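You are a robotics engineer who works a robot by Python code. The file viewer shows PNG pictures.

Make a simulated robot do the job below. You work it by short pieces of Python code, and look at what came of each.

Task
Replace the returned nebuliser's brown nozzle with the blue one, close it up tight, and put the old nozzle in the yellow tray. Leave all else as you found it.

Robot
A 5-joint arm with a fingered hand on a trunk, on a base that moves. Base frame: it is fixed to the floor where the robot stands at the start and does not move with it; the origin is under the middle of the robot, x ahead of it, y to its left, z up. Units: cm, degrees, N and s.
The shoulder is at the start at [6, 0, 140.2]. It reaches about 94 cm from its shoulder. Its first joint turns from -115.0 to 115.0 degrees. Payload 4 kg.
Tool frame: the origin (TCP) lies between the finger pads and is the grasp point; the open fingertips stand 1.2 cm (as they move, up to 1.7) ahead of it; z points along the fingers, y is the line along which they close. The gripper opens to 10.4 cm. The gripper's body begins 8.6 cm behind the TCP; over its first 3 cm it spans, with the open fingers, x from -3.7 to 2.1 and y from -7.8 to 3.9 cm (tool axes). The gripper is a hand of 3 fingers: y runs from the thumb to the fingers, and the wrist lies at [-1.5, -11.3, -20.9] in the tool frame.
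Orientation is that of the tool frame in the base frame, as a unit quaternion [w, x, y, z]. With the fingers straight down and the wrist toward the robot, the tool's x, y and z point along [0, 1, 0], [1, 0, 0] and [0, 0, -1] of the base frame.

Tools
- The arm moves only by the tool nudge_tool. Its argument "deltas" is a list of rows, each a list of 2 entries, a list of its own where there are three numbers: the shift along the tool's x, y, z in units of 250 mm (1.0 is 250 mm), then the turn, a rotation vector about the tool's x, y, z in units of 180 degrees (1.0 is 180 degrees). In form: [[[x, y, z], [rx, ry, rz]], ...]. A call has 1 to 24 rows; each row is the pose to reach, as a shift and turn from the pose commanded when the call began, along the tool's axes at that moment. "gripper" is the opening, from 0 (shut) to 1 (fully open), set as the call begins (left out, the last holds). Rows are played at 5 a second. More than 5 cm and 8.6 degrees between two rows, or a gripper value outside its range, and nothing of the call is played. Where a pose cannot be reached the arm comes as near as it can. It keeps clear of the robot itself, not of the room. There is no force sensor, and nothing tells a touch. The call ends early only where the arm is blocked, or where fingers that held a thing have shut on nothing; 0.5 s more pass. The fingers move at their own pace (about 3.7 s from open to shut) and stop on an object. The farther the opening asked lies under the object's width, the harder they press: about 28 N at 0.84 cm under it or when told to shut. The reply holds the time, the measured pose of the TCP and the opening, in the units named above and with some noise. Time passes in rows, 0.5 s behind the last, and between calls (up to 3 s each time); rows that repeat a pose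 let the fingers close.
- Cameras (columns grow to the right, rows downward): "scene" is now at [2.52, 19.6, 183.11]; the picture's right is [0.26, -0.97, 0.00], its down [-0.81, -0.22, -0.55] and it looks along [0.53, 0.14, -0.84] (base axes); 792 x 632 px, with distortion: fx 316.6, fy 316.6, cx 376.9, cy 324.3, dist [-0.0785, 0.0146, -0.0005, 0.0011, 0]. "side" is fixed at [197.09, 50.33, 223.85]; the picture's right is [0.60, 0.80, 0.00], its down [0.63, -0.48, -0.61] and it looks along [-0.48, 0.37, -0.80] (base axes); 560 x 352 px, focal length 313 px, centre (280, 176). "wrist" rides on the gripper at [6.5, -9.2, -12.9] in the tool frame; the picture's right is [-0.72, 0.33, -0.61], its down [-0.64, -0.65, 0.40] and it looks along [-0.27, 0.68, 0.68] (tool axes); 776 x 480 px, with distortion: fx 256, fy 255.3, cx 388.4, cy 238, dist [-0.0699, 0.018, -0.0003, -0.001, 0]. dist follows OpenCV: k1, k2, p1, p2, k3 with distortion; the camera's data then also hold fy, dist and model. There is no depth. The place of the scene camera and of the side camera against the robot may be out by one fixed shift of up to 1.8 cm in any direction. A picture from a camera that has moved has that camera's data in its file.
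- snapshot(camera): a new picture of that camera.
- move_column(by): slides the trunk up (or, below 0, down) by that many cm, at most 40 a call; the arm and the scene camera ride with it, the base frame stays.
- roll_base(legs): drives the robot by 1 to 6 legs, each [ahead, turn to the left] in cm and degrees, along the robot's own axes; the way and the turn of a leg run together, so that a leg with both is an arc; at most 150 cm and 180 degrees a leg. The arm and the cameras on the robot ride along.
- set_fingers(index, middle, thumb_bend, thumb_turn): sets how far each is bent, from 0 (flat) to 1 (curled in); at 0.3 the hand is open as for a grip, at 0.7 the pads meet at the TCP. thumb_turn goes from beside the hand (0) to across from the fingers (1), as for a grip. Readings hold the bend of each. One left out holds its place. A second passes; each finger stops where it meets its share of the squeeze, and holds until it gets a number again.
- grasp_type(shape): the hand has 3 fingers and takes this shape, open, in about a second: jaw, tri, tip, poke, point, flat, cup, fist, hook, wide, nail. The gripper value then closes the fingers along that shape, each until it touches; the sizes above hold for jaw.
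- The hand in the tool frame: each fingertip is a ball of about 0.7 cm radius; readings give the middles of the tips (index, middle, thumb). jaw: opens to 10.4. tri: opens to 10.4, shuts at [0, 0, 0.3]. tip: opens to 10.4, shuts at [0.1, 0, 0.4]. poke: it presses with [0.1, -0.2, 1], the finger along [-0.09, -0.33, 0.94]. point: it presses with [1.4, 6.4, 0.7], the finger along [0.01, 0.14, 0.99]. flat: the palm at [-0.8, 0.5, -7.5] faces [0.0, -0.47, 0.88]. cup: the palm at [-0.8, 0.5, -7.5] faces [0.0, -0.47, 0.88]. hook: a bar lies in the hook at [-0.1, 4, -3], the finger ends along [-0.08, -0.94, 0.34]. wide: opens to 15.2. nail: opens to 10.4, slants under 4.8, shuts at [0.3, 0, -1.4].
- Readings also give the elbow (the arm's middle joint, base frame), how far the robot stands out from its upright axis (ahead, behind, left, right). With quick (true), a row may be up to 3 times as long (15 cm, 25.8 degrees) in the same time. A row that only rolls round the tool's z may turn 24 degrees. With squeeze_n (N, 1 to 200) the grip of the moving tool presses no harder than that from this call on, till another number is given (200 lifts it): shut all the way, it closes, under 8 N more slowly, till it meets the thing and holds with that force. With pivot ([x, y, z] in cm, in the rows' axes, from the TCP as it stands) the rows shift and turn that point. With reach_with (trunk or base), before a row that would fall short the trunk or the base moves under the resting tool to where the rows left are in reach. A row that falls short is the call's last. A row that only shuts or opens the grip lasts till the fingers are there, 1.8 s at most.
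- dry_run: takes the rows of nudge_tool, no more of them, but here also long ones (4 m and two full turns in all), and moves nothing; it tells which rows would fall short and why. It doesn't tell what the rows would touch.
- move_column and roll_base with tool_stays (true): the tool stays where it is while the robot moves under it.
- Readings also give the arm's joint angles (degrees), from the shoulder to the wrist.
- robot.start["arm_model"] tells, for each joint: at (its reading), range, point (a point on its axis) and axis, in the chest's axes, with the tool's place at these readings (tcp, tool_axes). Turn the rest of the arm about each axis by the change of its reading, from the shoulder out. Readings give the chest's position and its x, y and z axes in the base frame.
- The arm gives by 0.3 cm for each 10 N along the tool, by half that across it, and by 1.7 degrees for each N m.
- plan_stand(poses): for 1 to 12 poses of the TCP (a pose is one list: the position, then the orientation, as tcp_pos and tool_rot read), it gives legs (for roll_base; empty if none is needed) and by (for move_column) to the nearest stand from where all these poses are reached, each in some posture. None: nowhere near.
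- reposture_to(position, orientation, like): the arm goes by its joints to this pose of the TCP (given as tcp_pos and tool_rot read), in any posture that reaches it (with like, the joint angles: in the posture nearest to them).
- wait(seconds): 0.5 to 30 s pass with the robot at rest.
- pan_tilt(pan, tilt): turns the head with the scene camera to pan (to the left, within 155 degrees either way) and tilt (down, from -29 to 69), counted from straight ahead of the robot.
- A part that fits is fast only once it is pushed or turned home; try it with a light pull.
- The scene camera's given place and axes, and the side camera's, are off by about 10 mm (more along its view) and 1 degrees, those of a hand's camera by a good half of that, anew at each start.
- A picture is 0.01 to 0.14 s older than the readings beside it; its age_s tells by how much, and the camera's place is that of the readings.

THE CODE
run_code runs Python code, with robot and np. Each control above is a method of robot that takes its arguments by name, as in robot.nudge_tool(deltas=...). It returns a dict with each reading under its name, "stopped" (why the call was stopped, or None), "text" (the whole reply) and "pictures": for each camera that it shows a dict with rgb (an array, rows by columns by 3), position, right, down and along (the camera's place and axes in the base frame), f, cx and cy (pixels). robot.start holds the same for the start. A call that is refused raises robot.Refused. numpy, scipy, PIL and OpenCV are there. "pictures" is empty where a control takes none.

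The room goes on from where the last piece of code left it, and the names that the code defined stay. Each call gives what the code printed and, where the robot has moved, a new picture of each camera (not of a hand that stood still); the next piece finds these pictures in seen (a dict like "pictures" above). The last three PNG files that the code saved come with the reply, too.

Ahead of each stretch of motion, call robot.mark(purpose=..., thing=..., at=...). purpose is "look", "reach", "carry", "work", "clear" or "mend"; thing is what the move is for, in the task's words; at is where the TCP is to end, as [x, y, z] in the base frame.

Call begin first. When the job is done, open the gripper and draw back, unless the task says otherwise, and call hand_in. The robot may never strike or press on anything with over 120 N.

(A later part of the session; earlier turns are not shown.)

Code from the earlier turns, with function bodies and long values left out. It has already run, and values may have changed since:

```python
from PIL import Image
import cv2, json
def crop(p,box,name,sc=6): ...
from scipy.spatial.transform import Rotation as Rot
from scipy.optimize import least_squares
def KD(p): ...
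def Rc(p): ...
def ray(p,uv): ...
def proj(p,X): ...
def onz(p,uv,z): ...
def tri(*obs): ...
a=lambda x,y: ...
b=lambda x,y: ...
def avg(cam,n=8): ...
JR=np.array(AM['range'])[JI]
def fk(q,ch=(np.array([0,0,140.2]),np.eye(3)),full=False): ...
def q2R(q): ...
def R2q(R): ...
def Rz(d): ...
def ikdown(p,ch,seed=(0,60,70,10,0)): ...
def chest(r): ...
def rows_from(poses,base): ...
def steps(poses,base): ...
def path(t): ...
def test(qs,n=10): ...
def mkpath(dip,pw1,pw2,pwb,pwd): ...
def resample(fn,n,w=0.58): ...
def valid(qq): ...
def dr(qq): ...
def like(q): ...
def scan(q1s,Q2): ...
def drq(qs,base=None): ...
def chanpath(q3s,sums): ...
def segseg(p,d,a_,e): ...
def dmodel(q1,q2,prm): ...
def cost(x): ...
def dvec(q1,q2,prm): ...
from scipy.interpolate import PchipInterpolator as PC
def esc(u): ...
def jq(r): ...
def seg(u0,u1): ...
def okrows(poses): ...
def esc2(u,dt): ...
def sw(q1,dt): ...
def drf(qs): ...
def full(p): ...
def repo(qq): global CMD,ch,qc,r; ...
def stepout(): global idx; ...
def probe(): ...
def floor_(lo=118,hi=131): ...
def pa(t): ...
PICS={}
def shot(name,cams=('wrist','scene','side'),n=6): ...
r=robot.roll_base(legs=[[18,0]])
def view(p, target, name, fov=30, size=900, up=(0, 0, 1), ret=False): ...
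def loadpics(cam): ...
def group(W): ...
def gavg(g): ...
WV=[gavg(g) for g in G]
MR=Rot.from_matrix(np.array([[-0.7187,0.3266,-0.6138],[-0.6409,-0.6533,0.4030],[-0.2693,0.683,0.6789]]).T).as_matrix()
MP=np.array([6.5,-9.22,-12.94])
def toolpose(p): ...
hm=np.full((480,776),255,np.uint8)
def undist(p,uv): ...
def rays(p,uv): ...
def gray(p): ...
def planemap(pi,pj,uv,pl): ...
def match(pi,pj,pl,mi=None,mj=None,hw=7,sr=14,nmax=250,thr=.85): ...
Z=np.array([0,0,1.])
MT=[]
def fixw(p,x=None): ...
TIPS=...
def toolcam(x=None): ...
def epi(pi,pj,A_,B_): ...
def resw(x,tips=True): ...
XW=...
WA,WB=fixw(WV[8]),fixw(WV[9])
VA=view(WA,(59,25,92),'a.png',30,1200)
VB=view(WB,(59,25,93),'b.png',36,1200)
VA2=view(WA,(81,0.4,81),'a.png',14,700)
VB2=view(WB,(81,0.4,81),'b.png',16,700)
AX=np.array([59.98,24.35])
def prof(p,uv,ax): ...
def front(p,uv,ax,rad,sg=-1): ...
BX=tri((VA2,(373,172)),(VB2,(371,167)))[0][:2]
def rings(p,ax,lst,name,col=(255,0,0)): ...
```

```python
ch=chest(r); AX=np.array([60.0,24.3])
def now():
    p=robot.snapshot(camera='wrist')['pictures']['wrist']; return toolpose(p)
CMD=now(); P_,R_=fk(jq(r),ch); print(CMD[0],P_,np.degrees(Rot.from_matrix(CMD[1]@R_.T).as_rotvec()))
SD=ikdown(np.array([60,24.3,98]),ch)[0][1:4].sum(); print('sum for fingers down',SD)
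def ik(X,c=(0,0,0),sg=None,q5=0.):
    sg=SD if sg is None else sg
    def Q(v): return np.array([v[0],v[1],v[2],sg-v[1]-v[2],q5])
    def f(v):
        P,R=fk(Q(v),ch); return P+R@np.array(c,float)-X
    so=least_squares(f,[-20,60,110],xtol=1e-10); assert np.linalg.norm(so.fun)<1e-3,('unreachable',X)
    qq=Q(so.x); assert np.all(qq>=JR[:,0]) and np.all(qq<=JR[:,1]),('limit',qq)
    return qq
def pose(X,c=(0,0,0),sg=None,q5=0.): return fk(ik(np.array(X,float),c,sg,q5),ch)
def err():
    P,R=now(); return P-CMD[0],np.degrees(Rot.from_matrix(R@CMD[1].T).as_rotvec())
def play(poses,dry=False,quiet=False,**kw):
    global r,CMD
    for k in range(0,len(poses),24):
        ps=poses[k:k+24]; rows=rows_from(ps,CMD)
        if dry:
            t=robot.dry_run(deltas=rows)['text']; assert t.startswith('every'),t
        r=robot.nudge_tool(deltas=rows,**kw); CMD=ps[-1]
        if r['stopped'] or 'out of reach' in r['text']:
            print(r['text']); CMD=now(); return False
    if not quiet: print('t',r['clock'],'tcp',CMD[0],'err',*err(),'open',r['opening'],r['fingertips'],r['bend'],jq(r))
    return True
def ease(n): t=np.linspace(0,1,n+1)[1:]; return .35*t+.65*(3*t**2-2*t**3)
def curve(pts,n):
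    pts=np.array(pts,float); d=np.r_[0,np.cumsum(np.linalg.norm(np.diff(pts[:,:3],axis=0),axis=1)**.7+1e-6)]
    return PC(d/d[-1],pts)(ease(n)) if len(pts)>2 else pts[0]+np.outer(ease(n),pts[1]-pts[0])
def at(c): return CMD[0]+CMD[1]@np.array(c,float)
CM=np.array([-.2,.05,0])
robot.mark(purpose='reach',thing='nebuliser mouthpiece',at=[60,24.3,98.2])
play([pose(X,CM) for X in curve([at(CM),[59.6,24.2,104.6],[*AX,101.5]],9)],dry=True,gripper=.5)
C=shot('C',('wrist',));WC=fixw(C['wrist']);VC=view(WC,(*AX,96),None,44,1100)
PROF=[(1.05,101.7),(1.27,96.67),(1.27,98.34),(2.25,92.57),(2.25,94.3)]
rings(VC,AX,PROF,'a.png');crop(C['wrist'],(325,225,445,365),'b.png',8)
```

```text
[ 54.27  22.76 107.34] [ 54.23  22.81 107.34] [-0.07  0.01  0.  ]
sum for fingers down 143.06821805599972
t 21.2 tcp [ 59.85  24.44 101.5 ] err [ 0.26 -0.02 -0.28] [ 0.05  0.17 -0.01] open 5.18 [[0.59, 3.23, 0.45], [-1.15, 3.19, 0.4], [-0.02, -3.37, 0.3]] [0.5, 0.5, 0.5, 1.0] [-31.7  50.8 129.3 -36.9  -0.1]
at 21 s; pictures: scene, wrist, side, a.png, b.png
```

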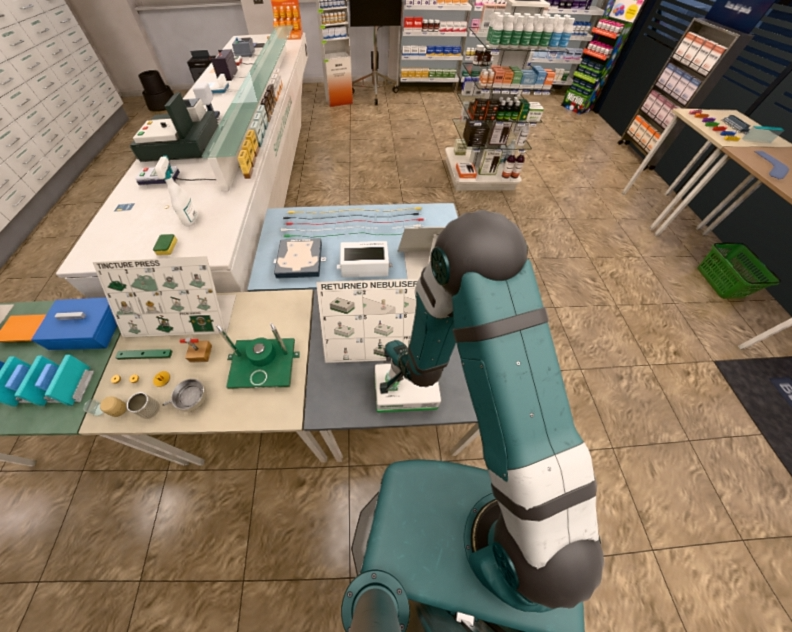

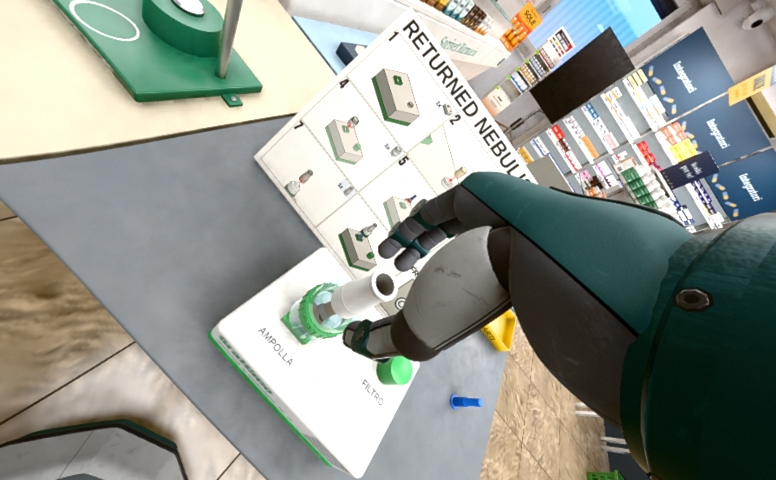

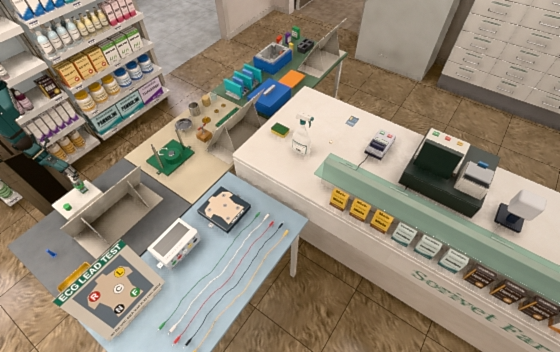

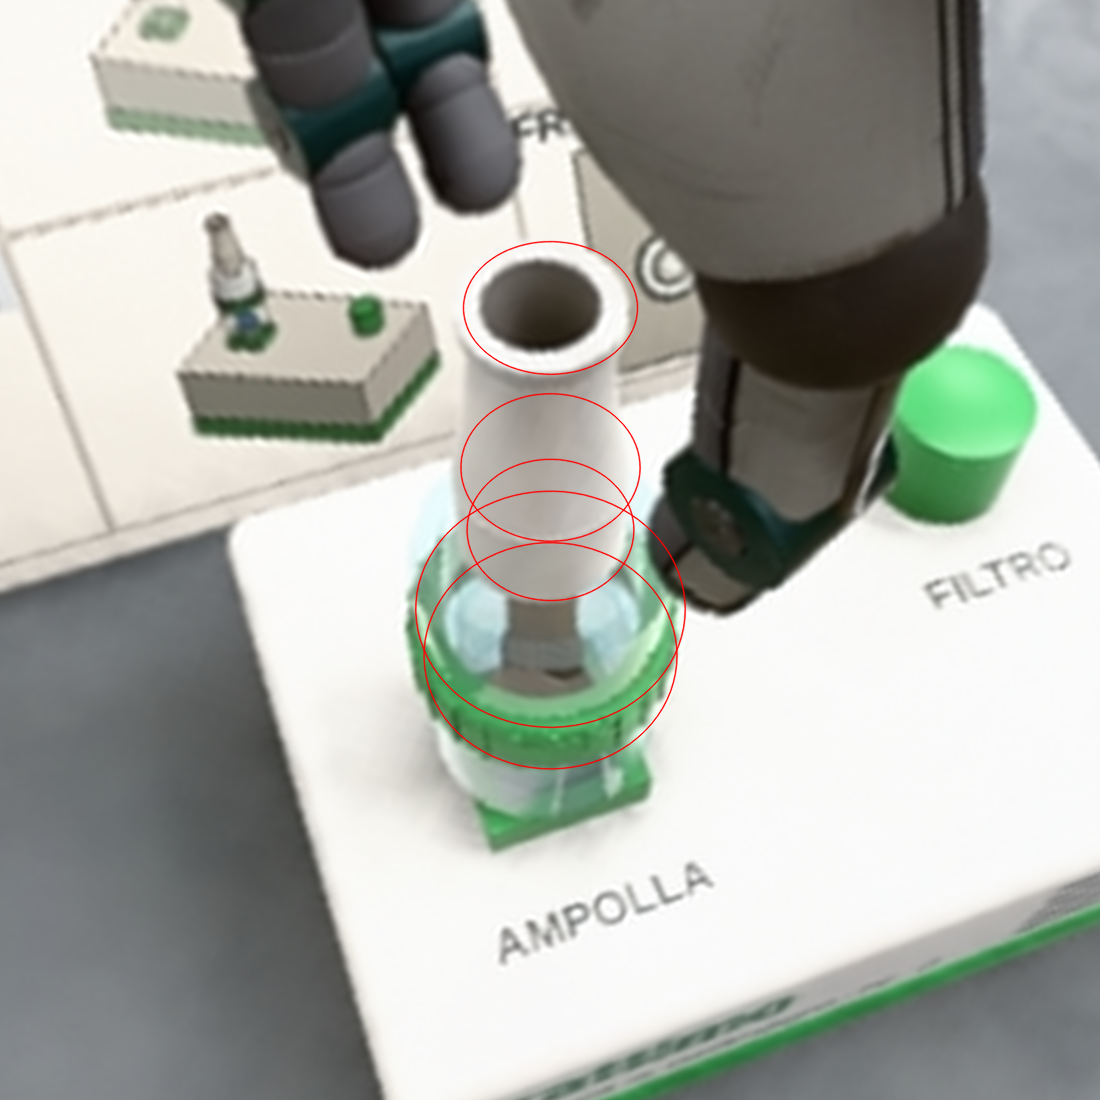

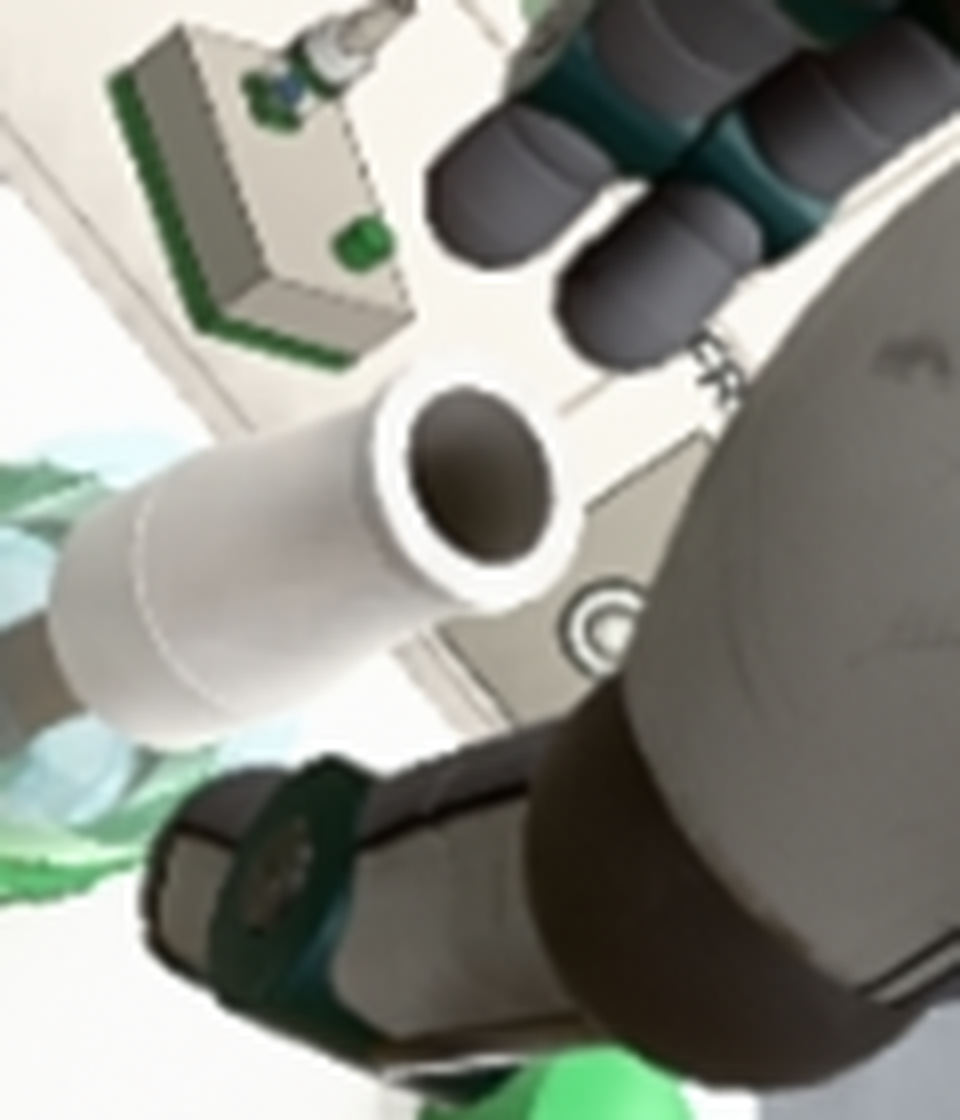

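```python
WV.append(C['wrist'])
hm2=hm.copy();cv2.fillPoly(hm2,[np.array([(335,320),(385,305),(372,245),(400,215),(450,300),(400,380),(338,355)])],0)
CARD=np.cross(np.array([78.76,54.78,105.9])-[64.76,51.53,79],np.array([77.68,10.99,79])-[64.76,51.53,79]);CARD/=np.linalg.norm(CARD);CPL=(CARD,CARD@np.array([65.5,51,80]))
for i,j,pl in [(9,10,(Z,88)),(9,10,(Z,80.5)),(9,10,CPL),(9,10,(Z,0)),(8,10,CPL),(8,10,(Z,80.5)),(8,10,(Z,0)),(8,9,CPL)]:
    A_,B_=match(WV[i],WV[j],pl,hm,hm2);print(len(A_),end=' ');MT.append((WV[i],WV[j],A_,B_))
print([round(float(np.median(np.abs(epi(fixw(pi),fixw(pj),A_,B_)))),2) for pi,pj,A_,B_ in MT[-8:]])
TIPS=TIPS[:2]+[(np.array([0.59,3.23,0.45]),(386.6,249.5),1),(np.array([-1.15,3.19,0.4]),(402.3,262.6),1)]
so=least_squares(resw,XW,loss='cauchy',f_scale=.25);XW=so.x
print(XW,[(proj(toolcam(),X)[0]-uv) for X,uv,w in TIPS])
print([round(float(np.median(np.abs(epi(fixw(pi),fixw(pj),A_,B_)))),2) for pi,pj,A_,B_ in MT[-8:]])
def raw(V,p,uv):
    o,d=ray(V,uv);return proj(p,o+d*30)[0]
hB,hC=raw(VB,WB,(661,211)),raw(VC,WC,(540.5,304.5))
sB=[raw(VB,WB,u) for u in [(570,779),(744,752)]];sC=[raw(VC,WC,u) for u in [(494,852),(649,796)]];sA=[raw(VA,WA,u) for u in [(574,782),(730,755)]]
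WA,WB,WC=[fixw(w) for w in WV[8:11]]
print(tri((WB,hB),(WC,hC)));[print(tri((WA,sA[i]),(WB,sB[i]),(WC,sC[i]))) for i in (0,1)]
print(onz(WC,hC,101.7),onz(WB,hB,101.7))
def onx(uv,x):
    o,d=ray(toolcam(),uv);return o+d*(x-o[0])/d[0]
print('thumb IP .5',onx((358.9,333.3),.9),'IP .3',onx((305+44.5-.5,320+34-.5),.9),'tip px',proj(toolcam(),[-.02,-3.37,.3]))
print('idx DIP .3',onx((370+32,190+26),1.45),'PIP .3',onx((370+48.5,190+16),1.5))
P,R=WC['tp'];print(R.T@(onz(WC,hC,101.7)-P))
```

```text
159 155 69 130 25 109 101 38 [0.15, 0.15, 0.28, 0.14, 0.24, 0.11, 0.1, 0.25]
[-0.24 -0.01 -0.03  0.12 -0.2   0.22] [array([-0.33,  0.04]), array([-0.06, -0.06]), array([-0.01, -0.72]), array([0.88, 0.53])]
[0.15, 0.15, 0.26, 0.14, 0.22, 0.11, 0.1, 0.26]
(array([ 60.71,  24.38, 100.93]), [0.0, 0.0])
(array([57.89, 25.46, 88.06]), [0.01, 0.05, 0.05])
(array([58.92, 22.27, 88.04]), [0.04, 0.1, 0.07])
[ 60.04  24.4  101.7 ] [ 60.01  24.31 101.7 ]
thumb IP .5 [ 0.9  -4.33 -1.78] IP .3 [ 0.9  -5.37 -1.69] tip px [[358.23 331.9 ]]
idx DIP .3 [ 1.45  4.89 -1.51] PIP .3 [ 1.5   4.48 -3.45]
[ 0.03 -0.07 -0.48]
at 21 s; pictures: none, as the robot has not moved
```

```python
AX=np.array([60.02,24.39]); CMD=now()
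play([pose(X,CM) for X in curve([at(CM),[*AX,98.2]],5)],gripper=.36)
play([CMD]*4,gripper=0,squeeze_n=22)
D=shot('D',('wrist',));WD=fixw(D['wrist']);VD=view(WD,(*AX,95.5),None,50,1100);rings(VD,AX,PROF,'a.png')
```

```text
t 22.6 tcp [59.87 24.53 98.2 ] err [ 0.29 -0.06  0.12] [ 0.3  -0.22  0.01] open 3.77 [[0.67, 2.63, 0.43], [-1.13, 2.45, 0.37], [-0.04, -2.59, 0.2]] [0.56, 0.56, 0.55, 1.0] [-31.9  56.2 126.5 -40.    0.1]
t 24.8 tcp [59.87 24.53 98.2 ] err [ 0.24 -0.06  0.11] [ 0.27 -0.21  0.05] open 1.78 [[0.61, 1.35, 0.45], [-1.07, 1.32, 0.36], [-0.03, -1.89, 0.27]] [0.65, 0.66, 0.6, 1.0] [-32.   56.3 126.5 -40.1   0.1]
at 25 s; pictures: scene, wrist, side, a.png
```

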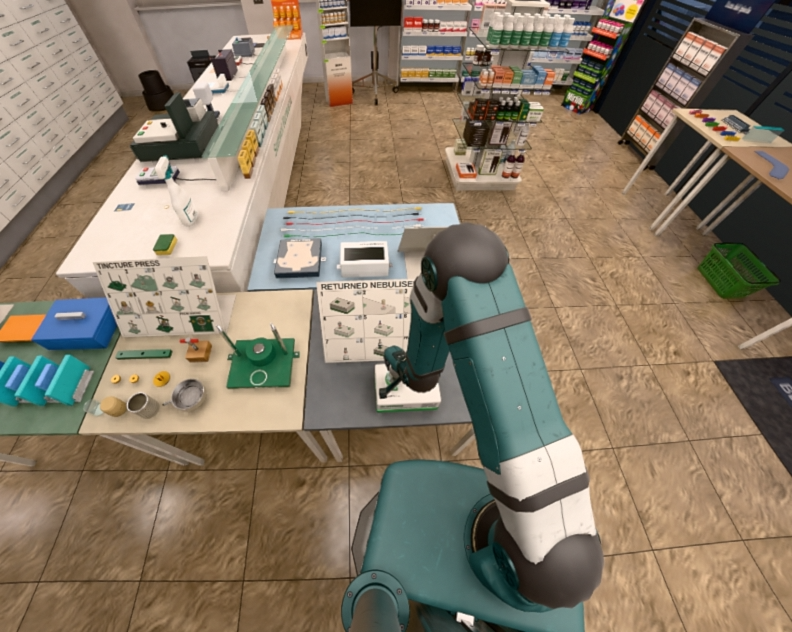

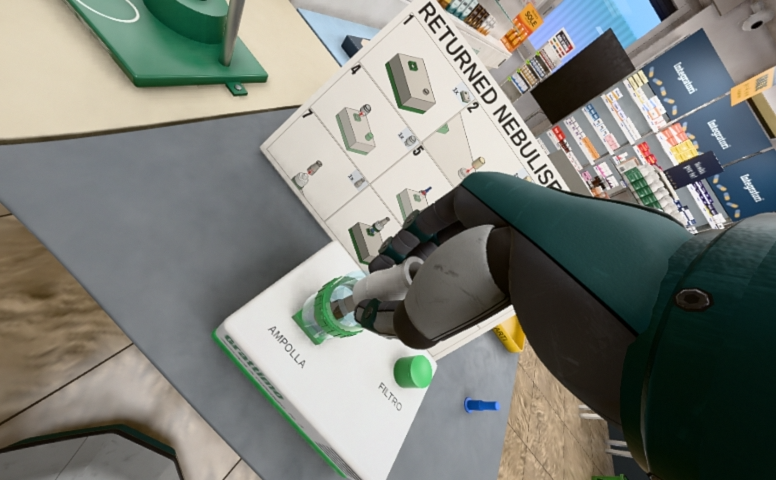

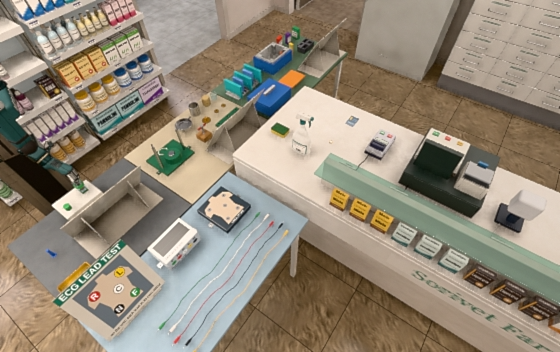

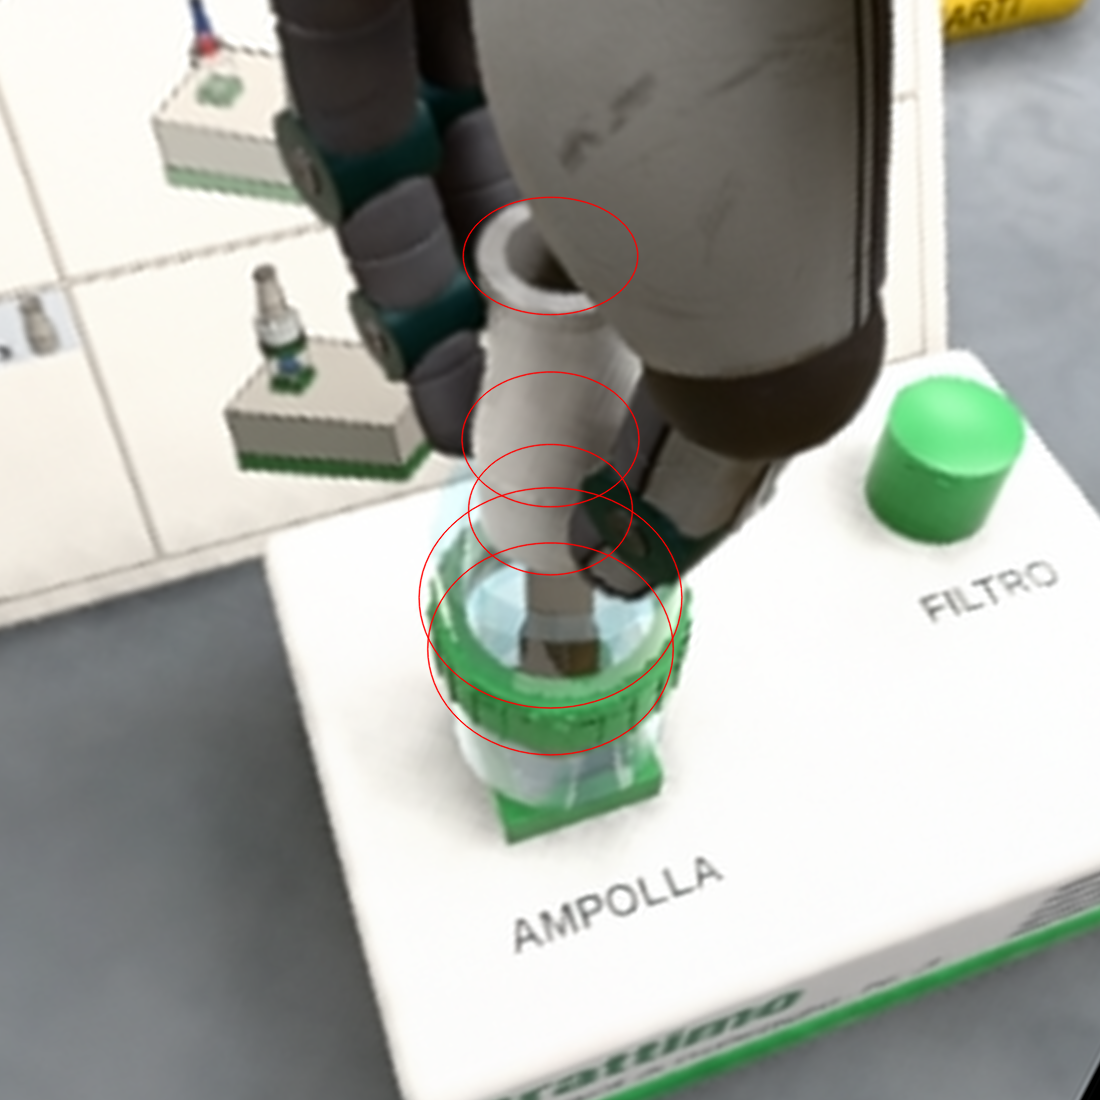

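```python
for k in 'BCD':
    rr=PICS[k]['r'];P,R=toolpose(PICS[k]['wrist']);P_,R_=fk(jq(rr),ch)
    print(k,P,rr['tcp_pos'],P_,np.degrees(Rot.from_matrix(R@R_.T).as_rotvec()),np.degrees(Rot.from_matrix(R@q2R(rr['tool_rot']).T).as_rotvec()),rr['chest position'])
SK=np.array([[57.89,25.46,88.05],[58.92,22.27,88.05]]);print(proj(VD,SK),'seen (508,843),(660,793)')
WV.append(D['wrist'])
hm3=hm2.copy();cv2.fillPoly(hm3,[np.array([(345,290),(362,255),(400,215),(450,300),(400,380),(345,345)])],0)
# card landmarks
pts=[]
for pi,pj,A_,B_ in [MT[20],MT[22],MT[25],MT[15]]:
    pi,pj=fixw(pi),fixw(pj)
    for u,v in zip(A_,B_):
        X,e=tri((pi,u),(pj,v))
        if abs(CPL[0]@X-CPL[1])<2.5 and 81<X[2]<106 and X[1]<53 and X[0]>66: pts.append(X)
pts=np.array(pts);m=pts.mean(0);n=np.linalg.svd(pts-m)[2][2];print(len(pts),n,n@m,np.std((pts-m)@n),CPL)
for pl,nm in [((Z,88.02),'box'),((n,n@m),'card')]:
    for w in (WC,WD):
        A_,B_=match(WB,w,pl,hm,hm3);d=B_-planemap(WB,w,A_,pl);X=np.array([ray(WB,u)[0]+ray(WB,u)[1]*(pl[1]-pl[0]@ray(WB,u)[0])/(ray(WB,u)[1]@pl[0]) for u in A_])
        k=(np.linalg.norm(X[:,:2]-[56.7,23.3],axis=1)<2.6) if nm=='box' else ((X[:,2]>82)&(X[:,2]<105)&(X[:,1]<51)&(X[:,1]>33))
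        print(nm,k.sum(),np.median(d[k],0),np.std(d[k],0))
```

```text
B [ 54.27  22.76 107.34] [54.14, 22.76, 107.27] [ 54.23  22.81 107.34] [-0.07  0.01  0.  ] [-0.11 -0.09 -0.06] [17.5, 0.09, 139.08]
C [ 60.11  24.42 101.22] [59.99, 24.32, 101.18] [ 59.81  24.37 101.26] [ 0.17  0.09 -0.05] [0.22 0.03 0.01] [17.65, 0.07, 139.02]
D [60.12 24.48 98.31] [60.01, 24.59, 98.46] [59.82 24.66 98.4 ] [ 0.03  0.07 -0.04] [ 0.35 -0.03  0.06] [17.65, 0.07, 139.02]
[[501.95 847.16]
 [653.02 794.01]] seen (508,843),(660,793)
75 [ 0.82  0.26 -0.51] 25.13276884319174 0.5905450638673553 (array([ 0.84,  0.27, -0.47]), np.float64(31.14715575835532))
box 5 [-0.19 -1.49] [0.3  0.43]
box 1 [0.44 0.1 ] [0. 0.]
card 33 [-0.2  -0.55] [0.24 0.27]
card 33 [0.37 1.09] [0.21 0.25]
at 25 s; pictures: none, as the robot has not moved
```

```python
ch=chest(r)
def now(): return fk(jq(r),chest(r))
def wcam(p,tp):
    P,R=tp;o=dict(p);Rn=R@Rot.from_rotvec(np.radians(XW[3:6])).as_matrix()@MR
    o['position']=P+R@(MP+XW[:3]);o['right'],o['down'],o['along']=Rn.T;o['tp']=tp;return o
def look(name,n=5):
    S=shot(name,('wrist',),n);S['w']=wcam(S['wrist'],now());return S['w']
for k in 'ABCD': rr=PICS[k]['r'];PICS[k]['w']=wcam(PICS[k]['wrist'],fk(jq(rr),chest(rr)))
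AX=np.array([59.97,24.36]); GM=now(); CMg=GM[1].T@(np.array([*AX,96.66])-GM[0]); print('mouthpiece bottom in tool',CMg,'axis',GM[1].T@Z)
CMD_M=CMD
X0=at(CM)
robot.mark(purpose='work',thing='nebuliser mouthpiece',at=[*AX,102.2])
play([pose(X,CM) for X in curve([X0,X0+[0,0,4]],9)])
w=look('E');rings(view(w,(*AX,97),None,50,1100),AX,PROF,'a.png')
```

```text
mouthpiece bottom in tool [-0.26 -0.1   1.62] axis [ 0.    0.01 -1.  ]
t 26.9 tcp [ 59.87  24.53 102.2 ] err [-0.24 -0.08  0.  ] [ 0.19 -0.2  -0.01] open 1.61 [[0.62, 1.34, 0.4], [-1.15, 1.23, 0.41], [-0.04, -1.81, 0.18]] [0.66, 0.65, 0.61, 1.0] [-32.   48.9 130.7 -36.8   0.1]
at 27 s; pictures: scene, wrist, side, a.png
```

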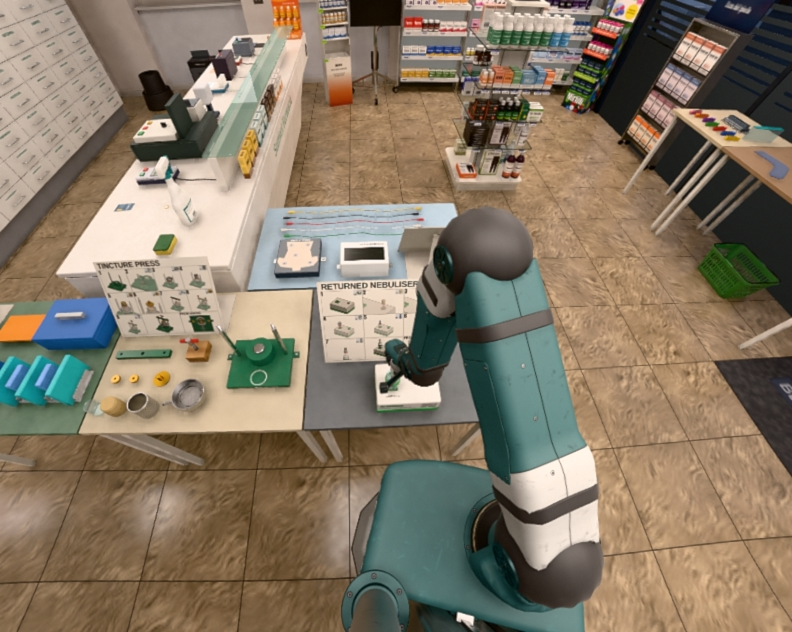

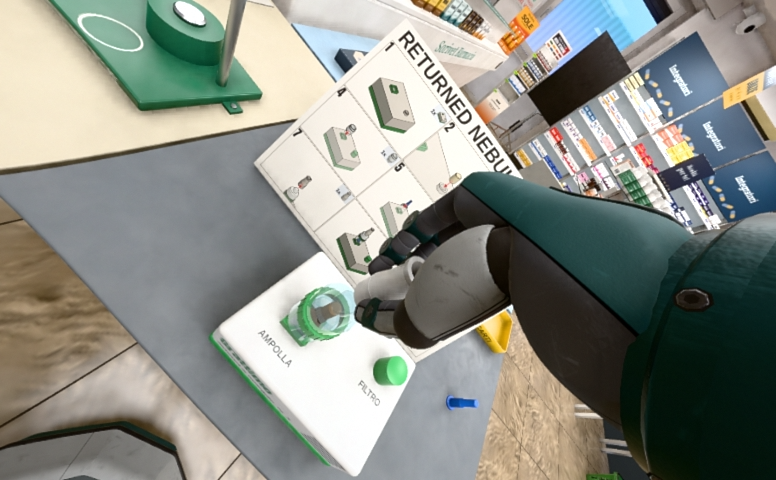

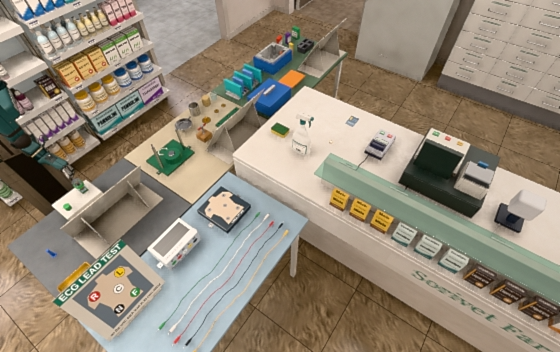

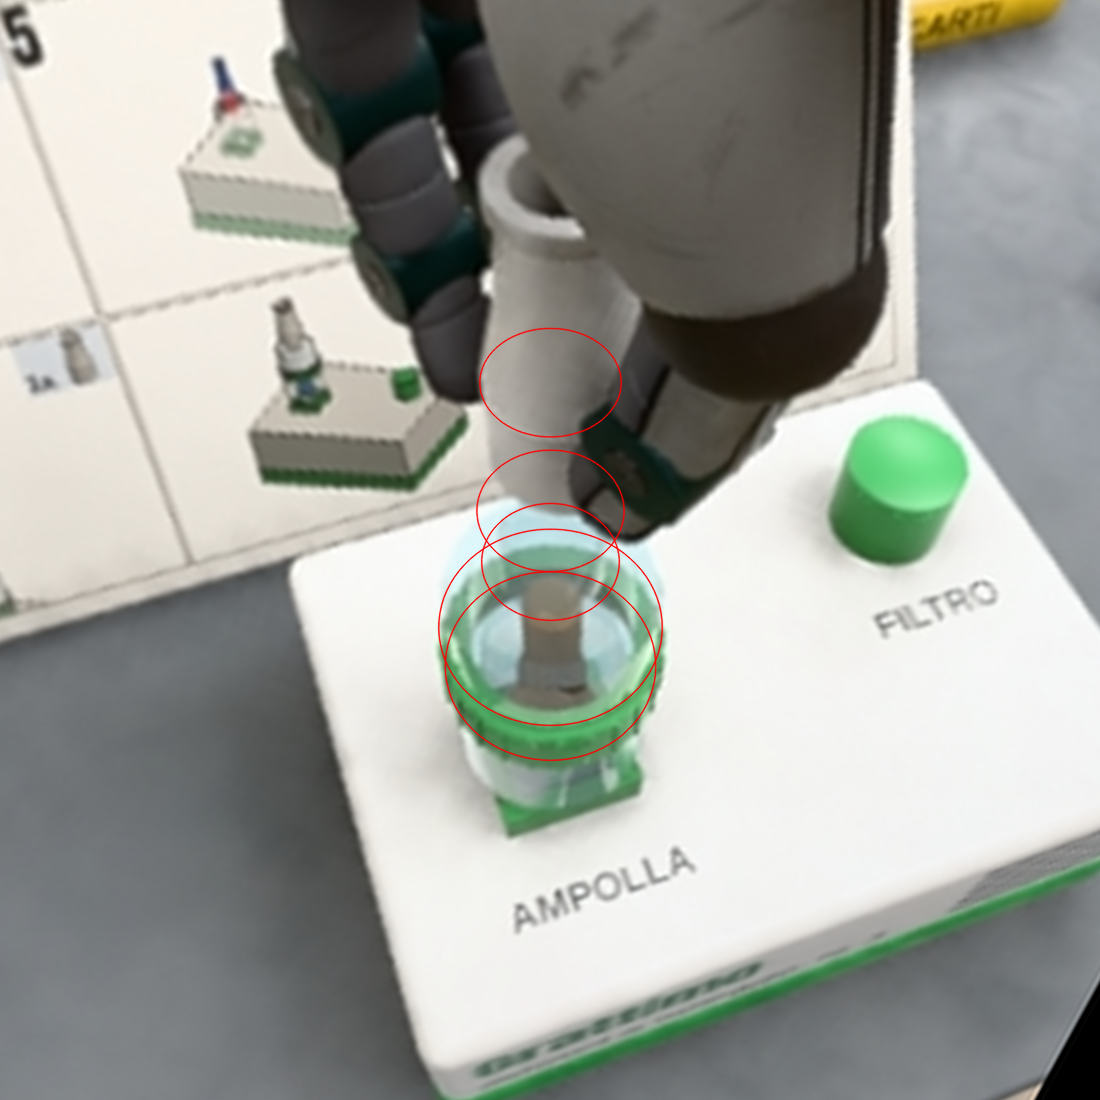

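```python
print(r['chest position'],ik(at(CM),CM),jq(r),ik(X0,CM),jq(PICS['D']['r']))
def enh(V,name=None,lo=120,g=2.5):
    im=np.array(V['rgb'],float);im=255*(np.clip((im-lo)/(255-lo),0,1))**g;o=dict(V);o['rgb']=im.astype(np.uint8)
    if name: Image.fromarray(o['rgb']).save(name)
    return o
VE=view(w,(*AX,96),None,22,1000);enh(VE,'a.png');rings(enh(VE),AX,[(2.1,96.2),(2.1,96.65),(1.0,98.2)],'b.png')
MS=np.array([68.,-1.5])
robot.mark(purpose='carry',thing='nebuliser mouthpiece',at=[*MS,81.6])
X1=at(CMg)
play([pose(X,CMg) for X in curve([X1,[61,19,101],[65,7,96.5],[67.6,-.5,88],[*MS,81.5]],18)],dry=True)
w=look('F');VF=view(w,(82,22,92),'c.png',50,1200)
```

```text
[17.65, 0.07, 139.02] [-31.93  48.87 130.16 -35.96   0.  ] [-32.   48.9 130.7 -36.8   0.1] [-31.93  56.31 126.41 -39.65   0.  ] [-32.   56.3 126.5 -40.1   0.1]
t 30.9 tcp [68.12 -1.25 83.12] err [0.   0.03 0.1 ] [-0.18  0.04  0.3 ] open 1.69 [[0.64, 1.32, 0.35], [-1.15, 1.23, 0.41], [-0.01, -1.87, 0.12]] [0.66, 0.65, 0.62, 1.0] [  3.7  82.4 105.2 -44.5  -0.3]
at 31 s; pictures: scene, wrist, side, a.png, b.png, c.png
```

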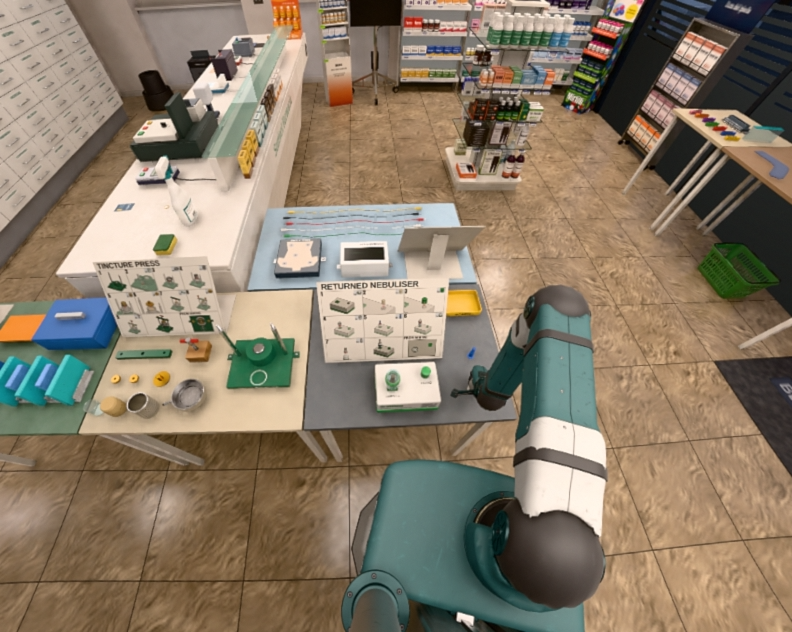

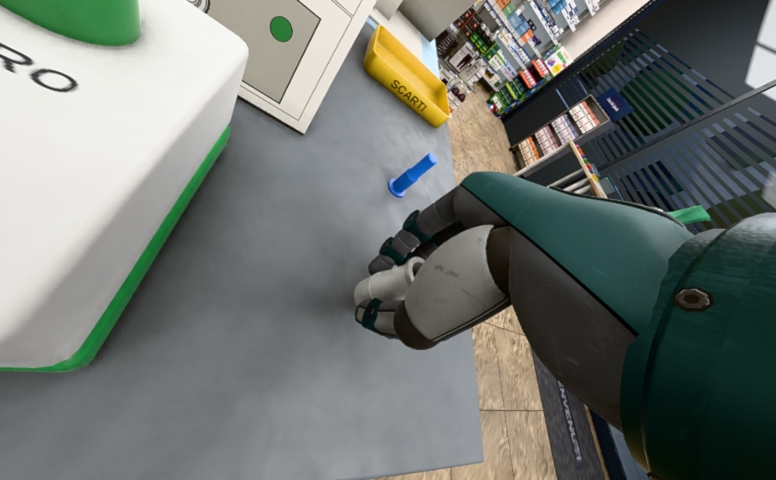

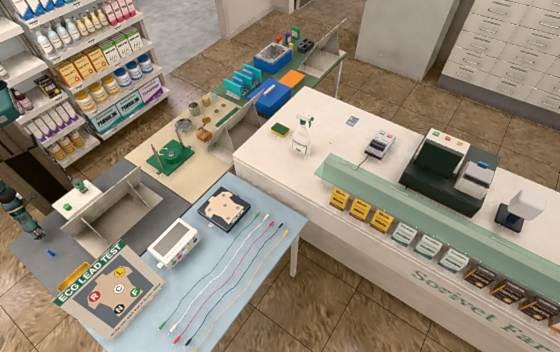

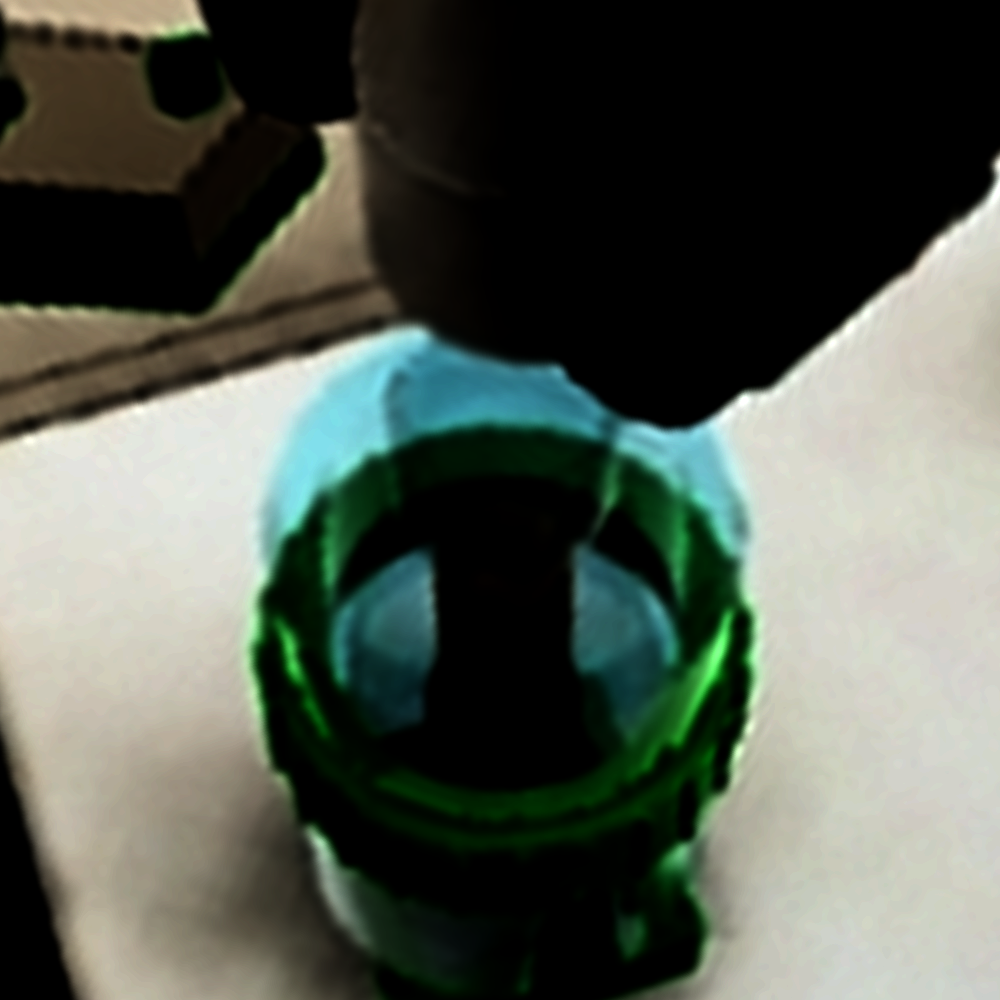

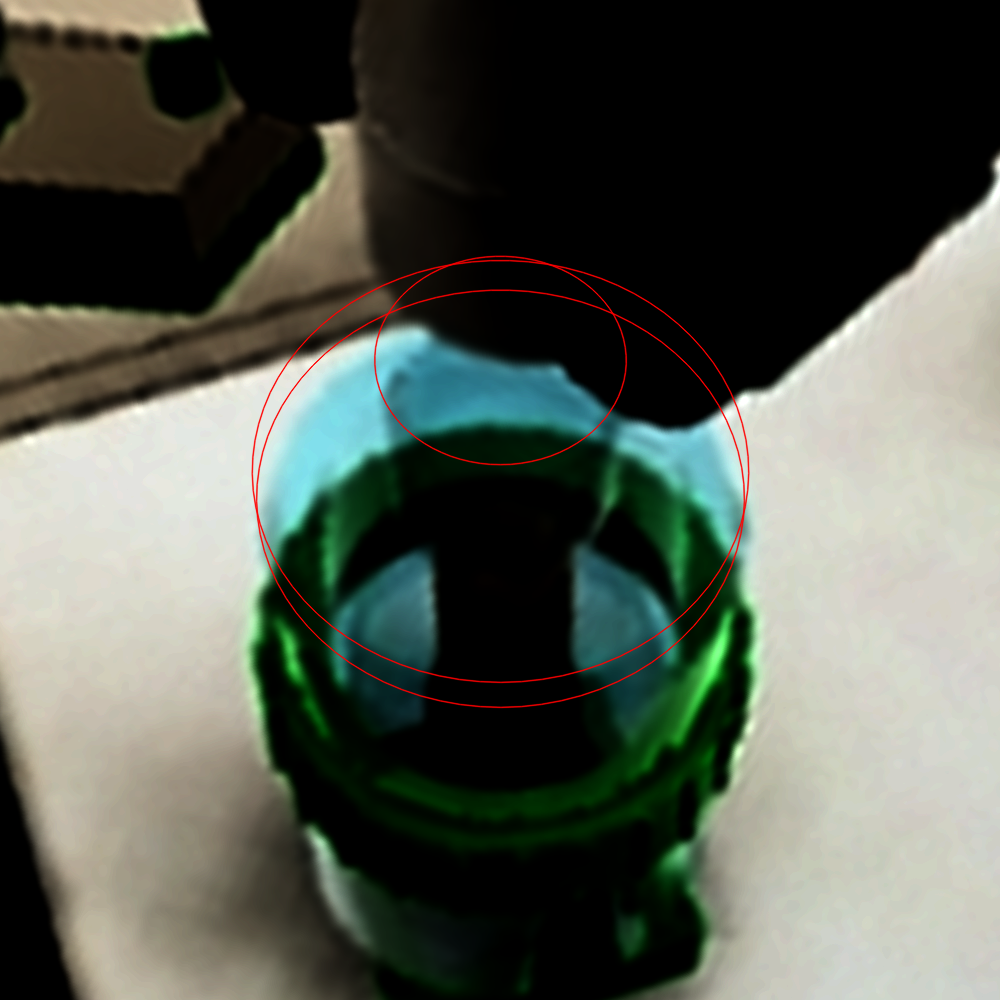

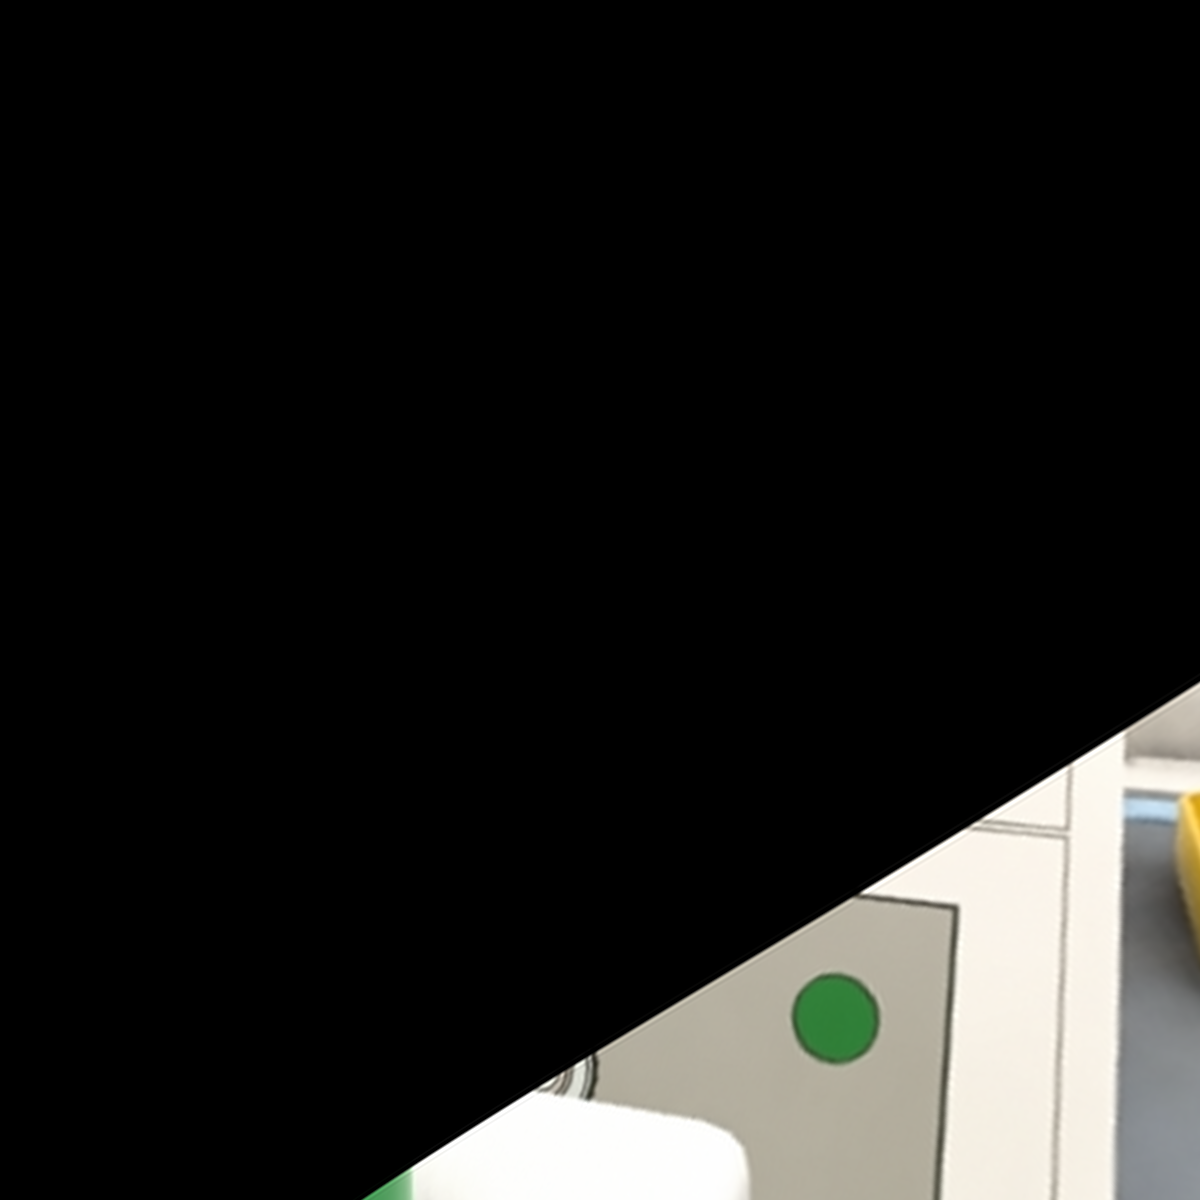

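```python
WF=w;WB=PICS['B']['w'];WE=PICS['E']['w'];WD=PICS['D']['w']
def side(Vs,name): Image.fromarray(np.hstack([np.array(V['rgb']).astype(np.uint8) for V in Vs])).save(name)
V1=view(WF,(81.67,-.53,82.8),None,18,600);V2=view(WD,(81.67,-.53,82.8),None,10,600);side([V1,V2],'a.png')
T1=view(WF,(103,6,81),None,30,700);T2=view(WE,(103,6,81),None,22,700);side([T1,T2],'b.png')
SF=avg('scene',16);V=view(SF,(83.5,19,92),'c.png',12,900)
```

```text
at 31 s; pictures: a.png, b.png, c.png
```

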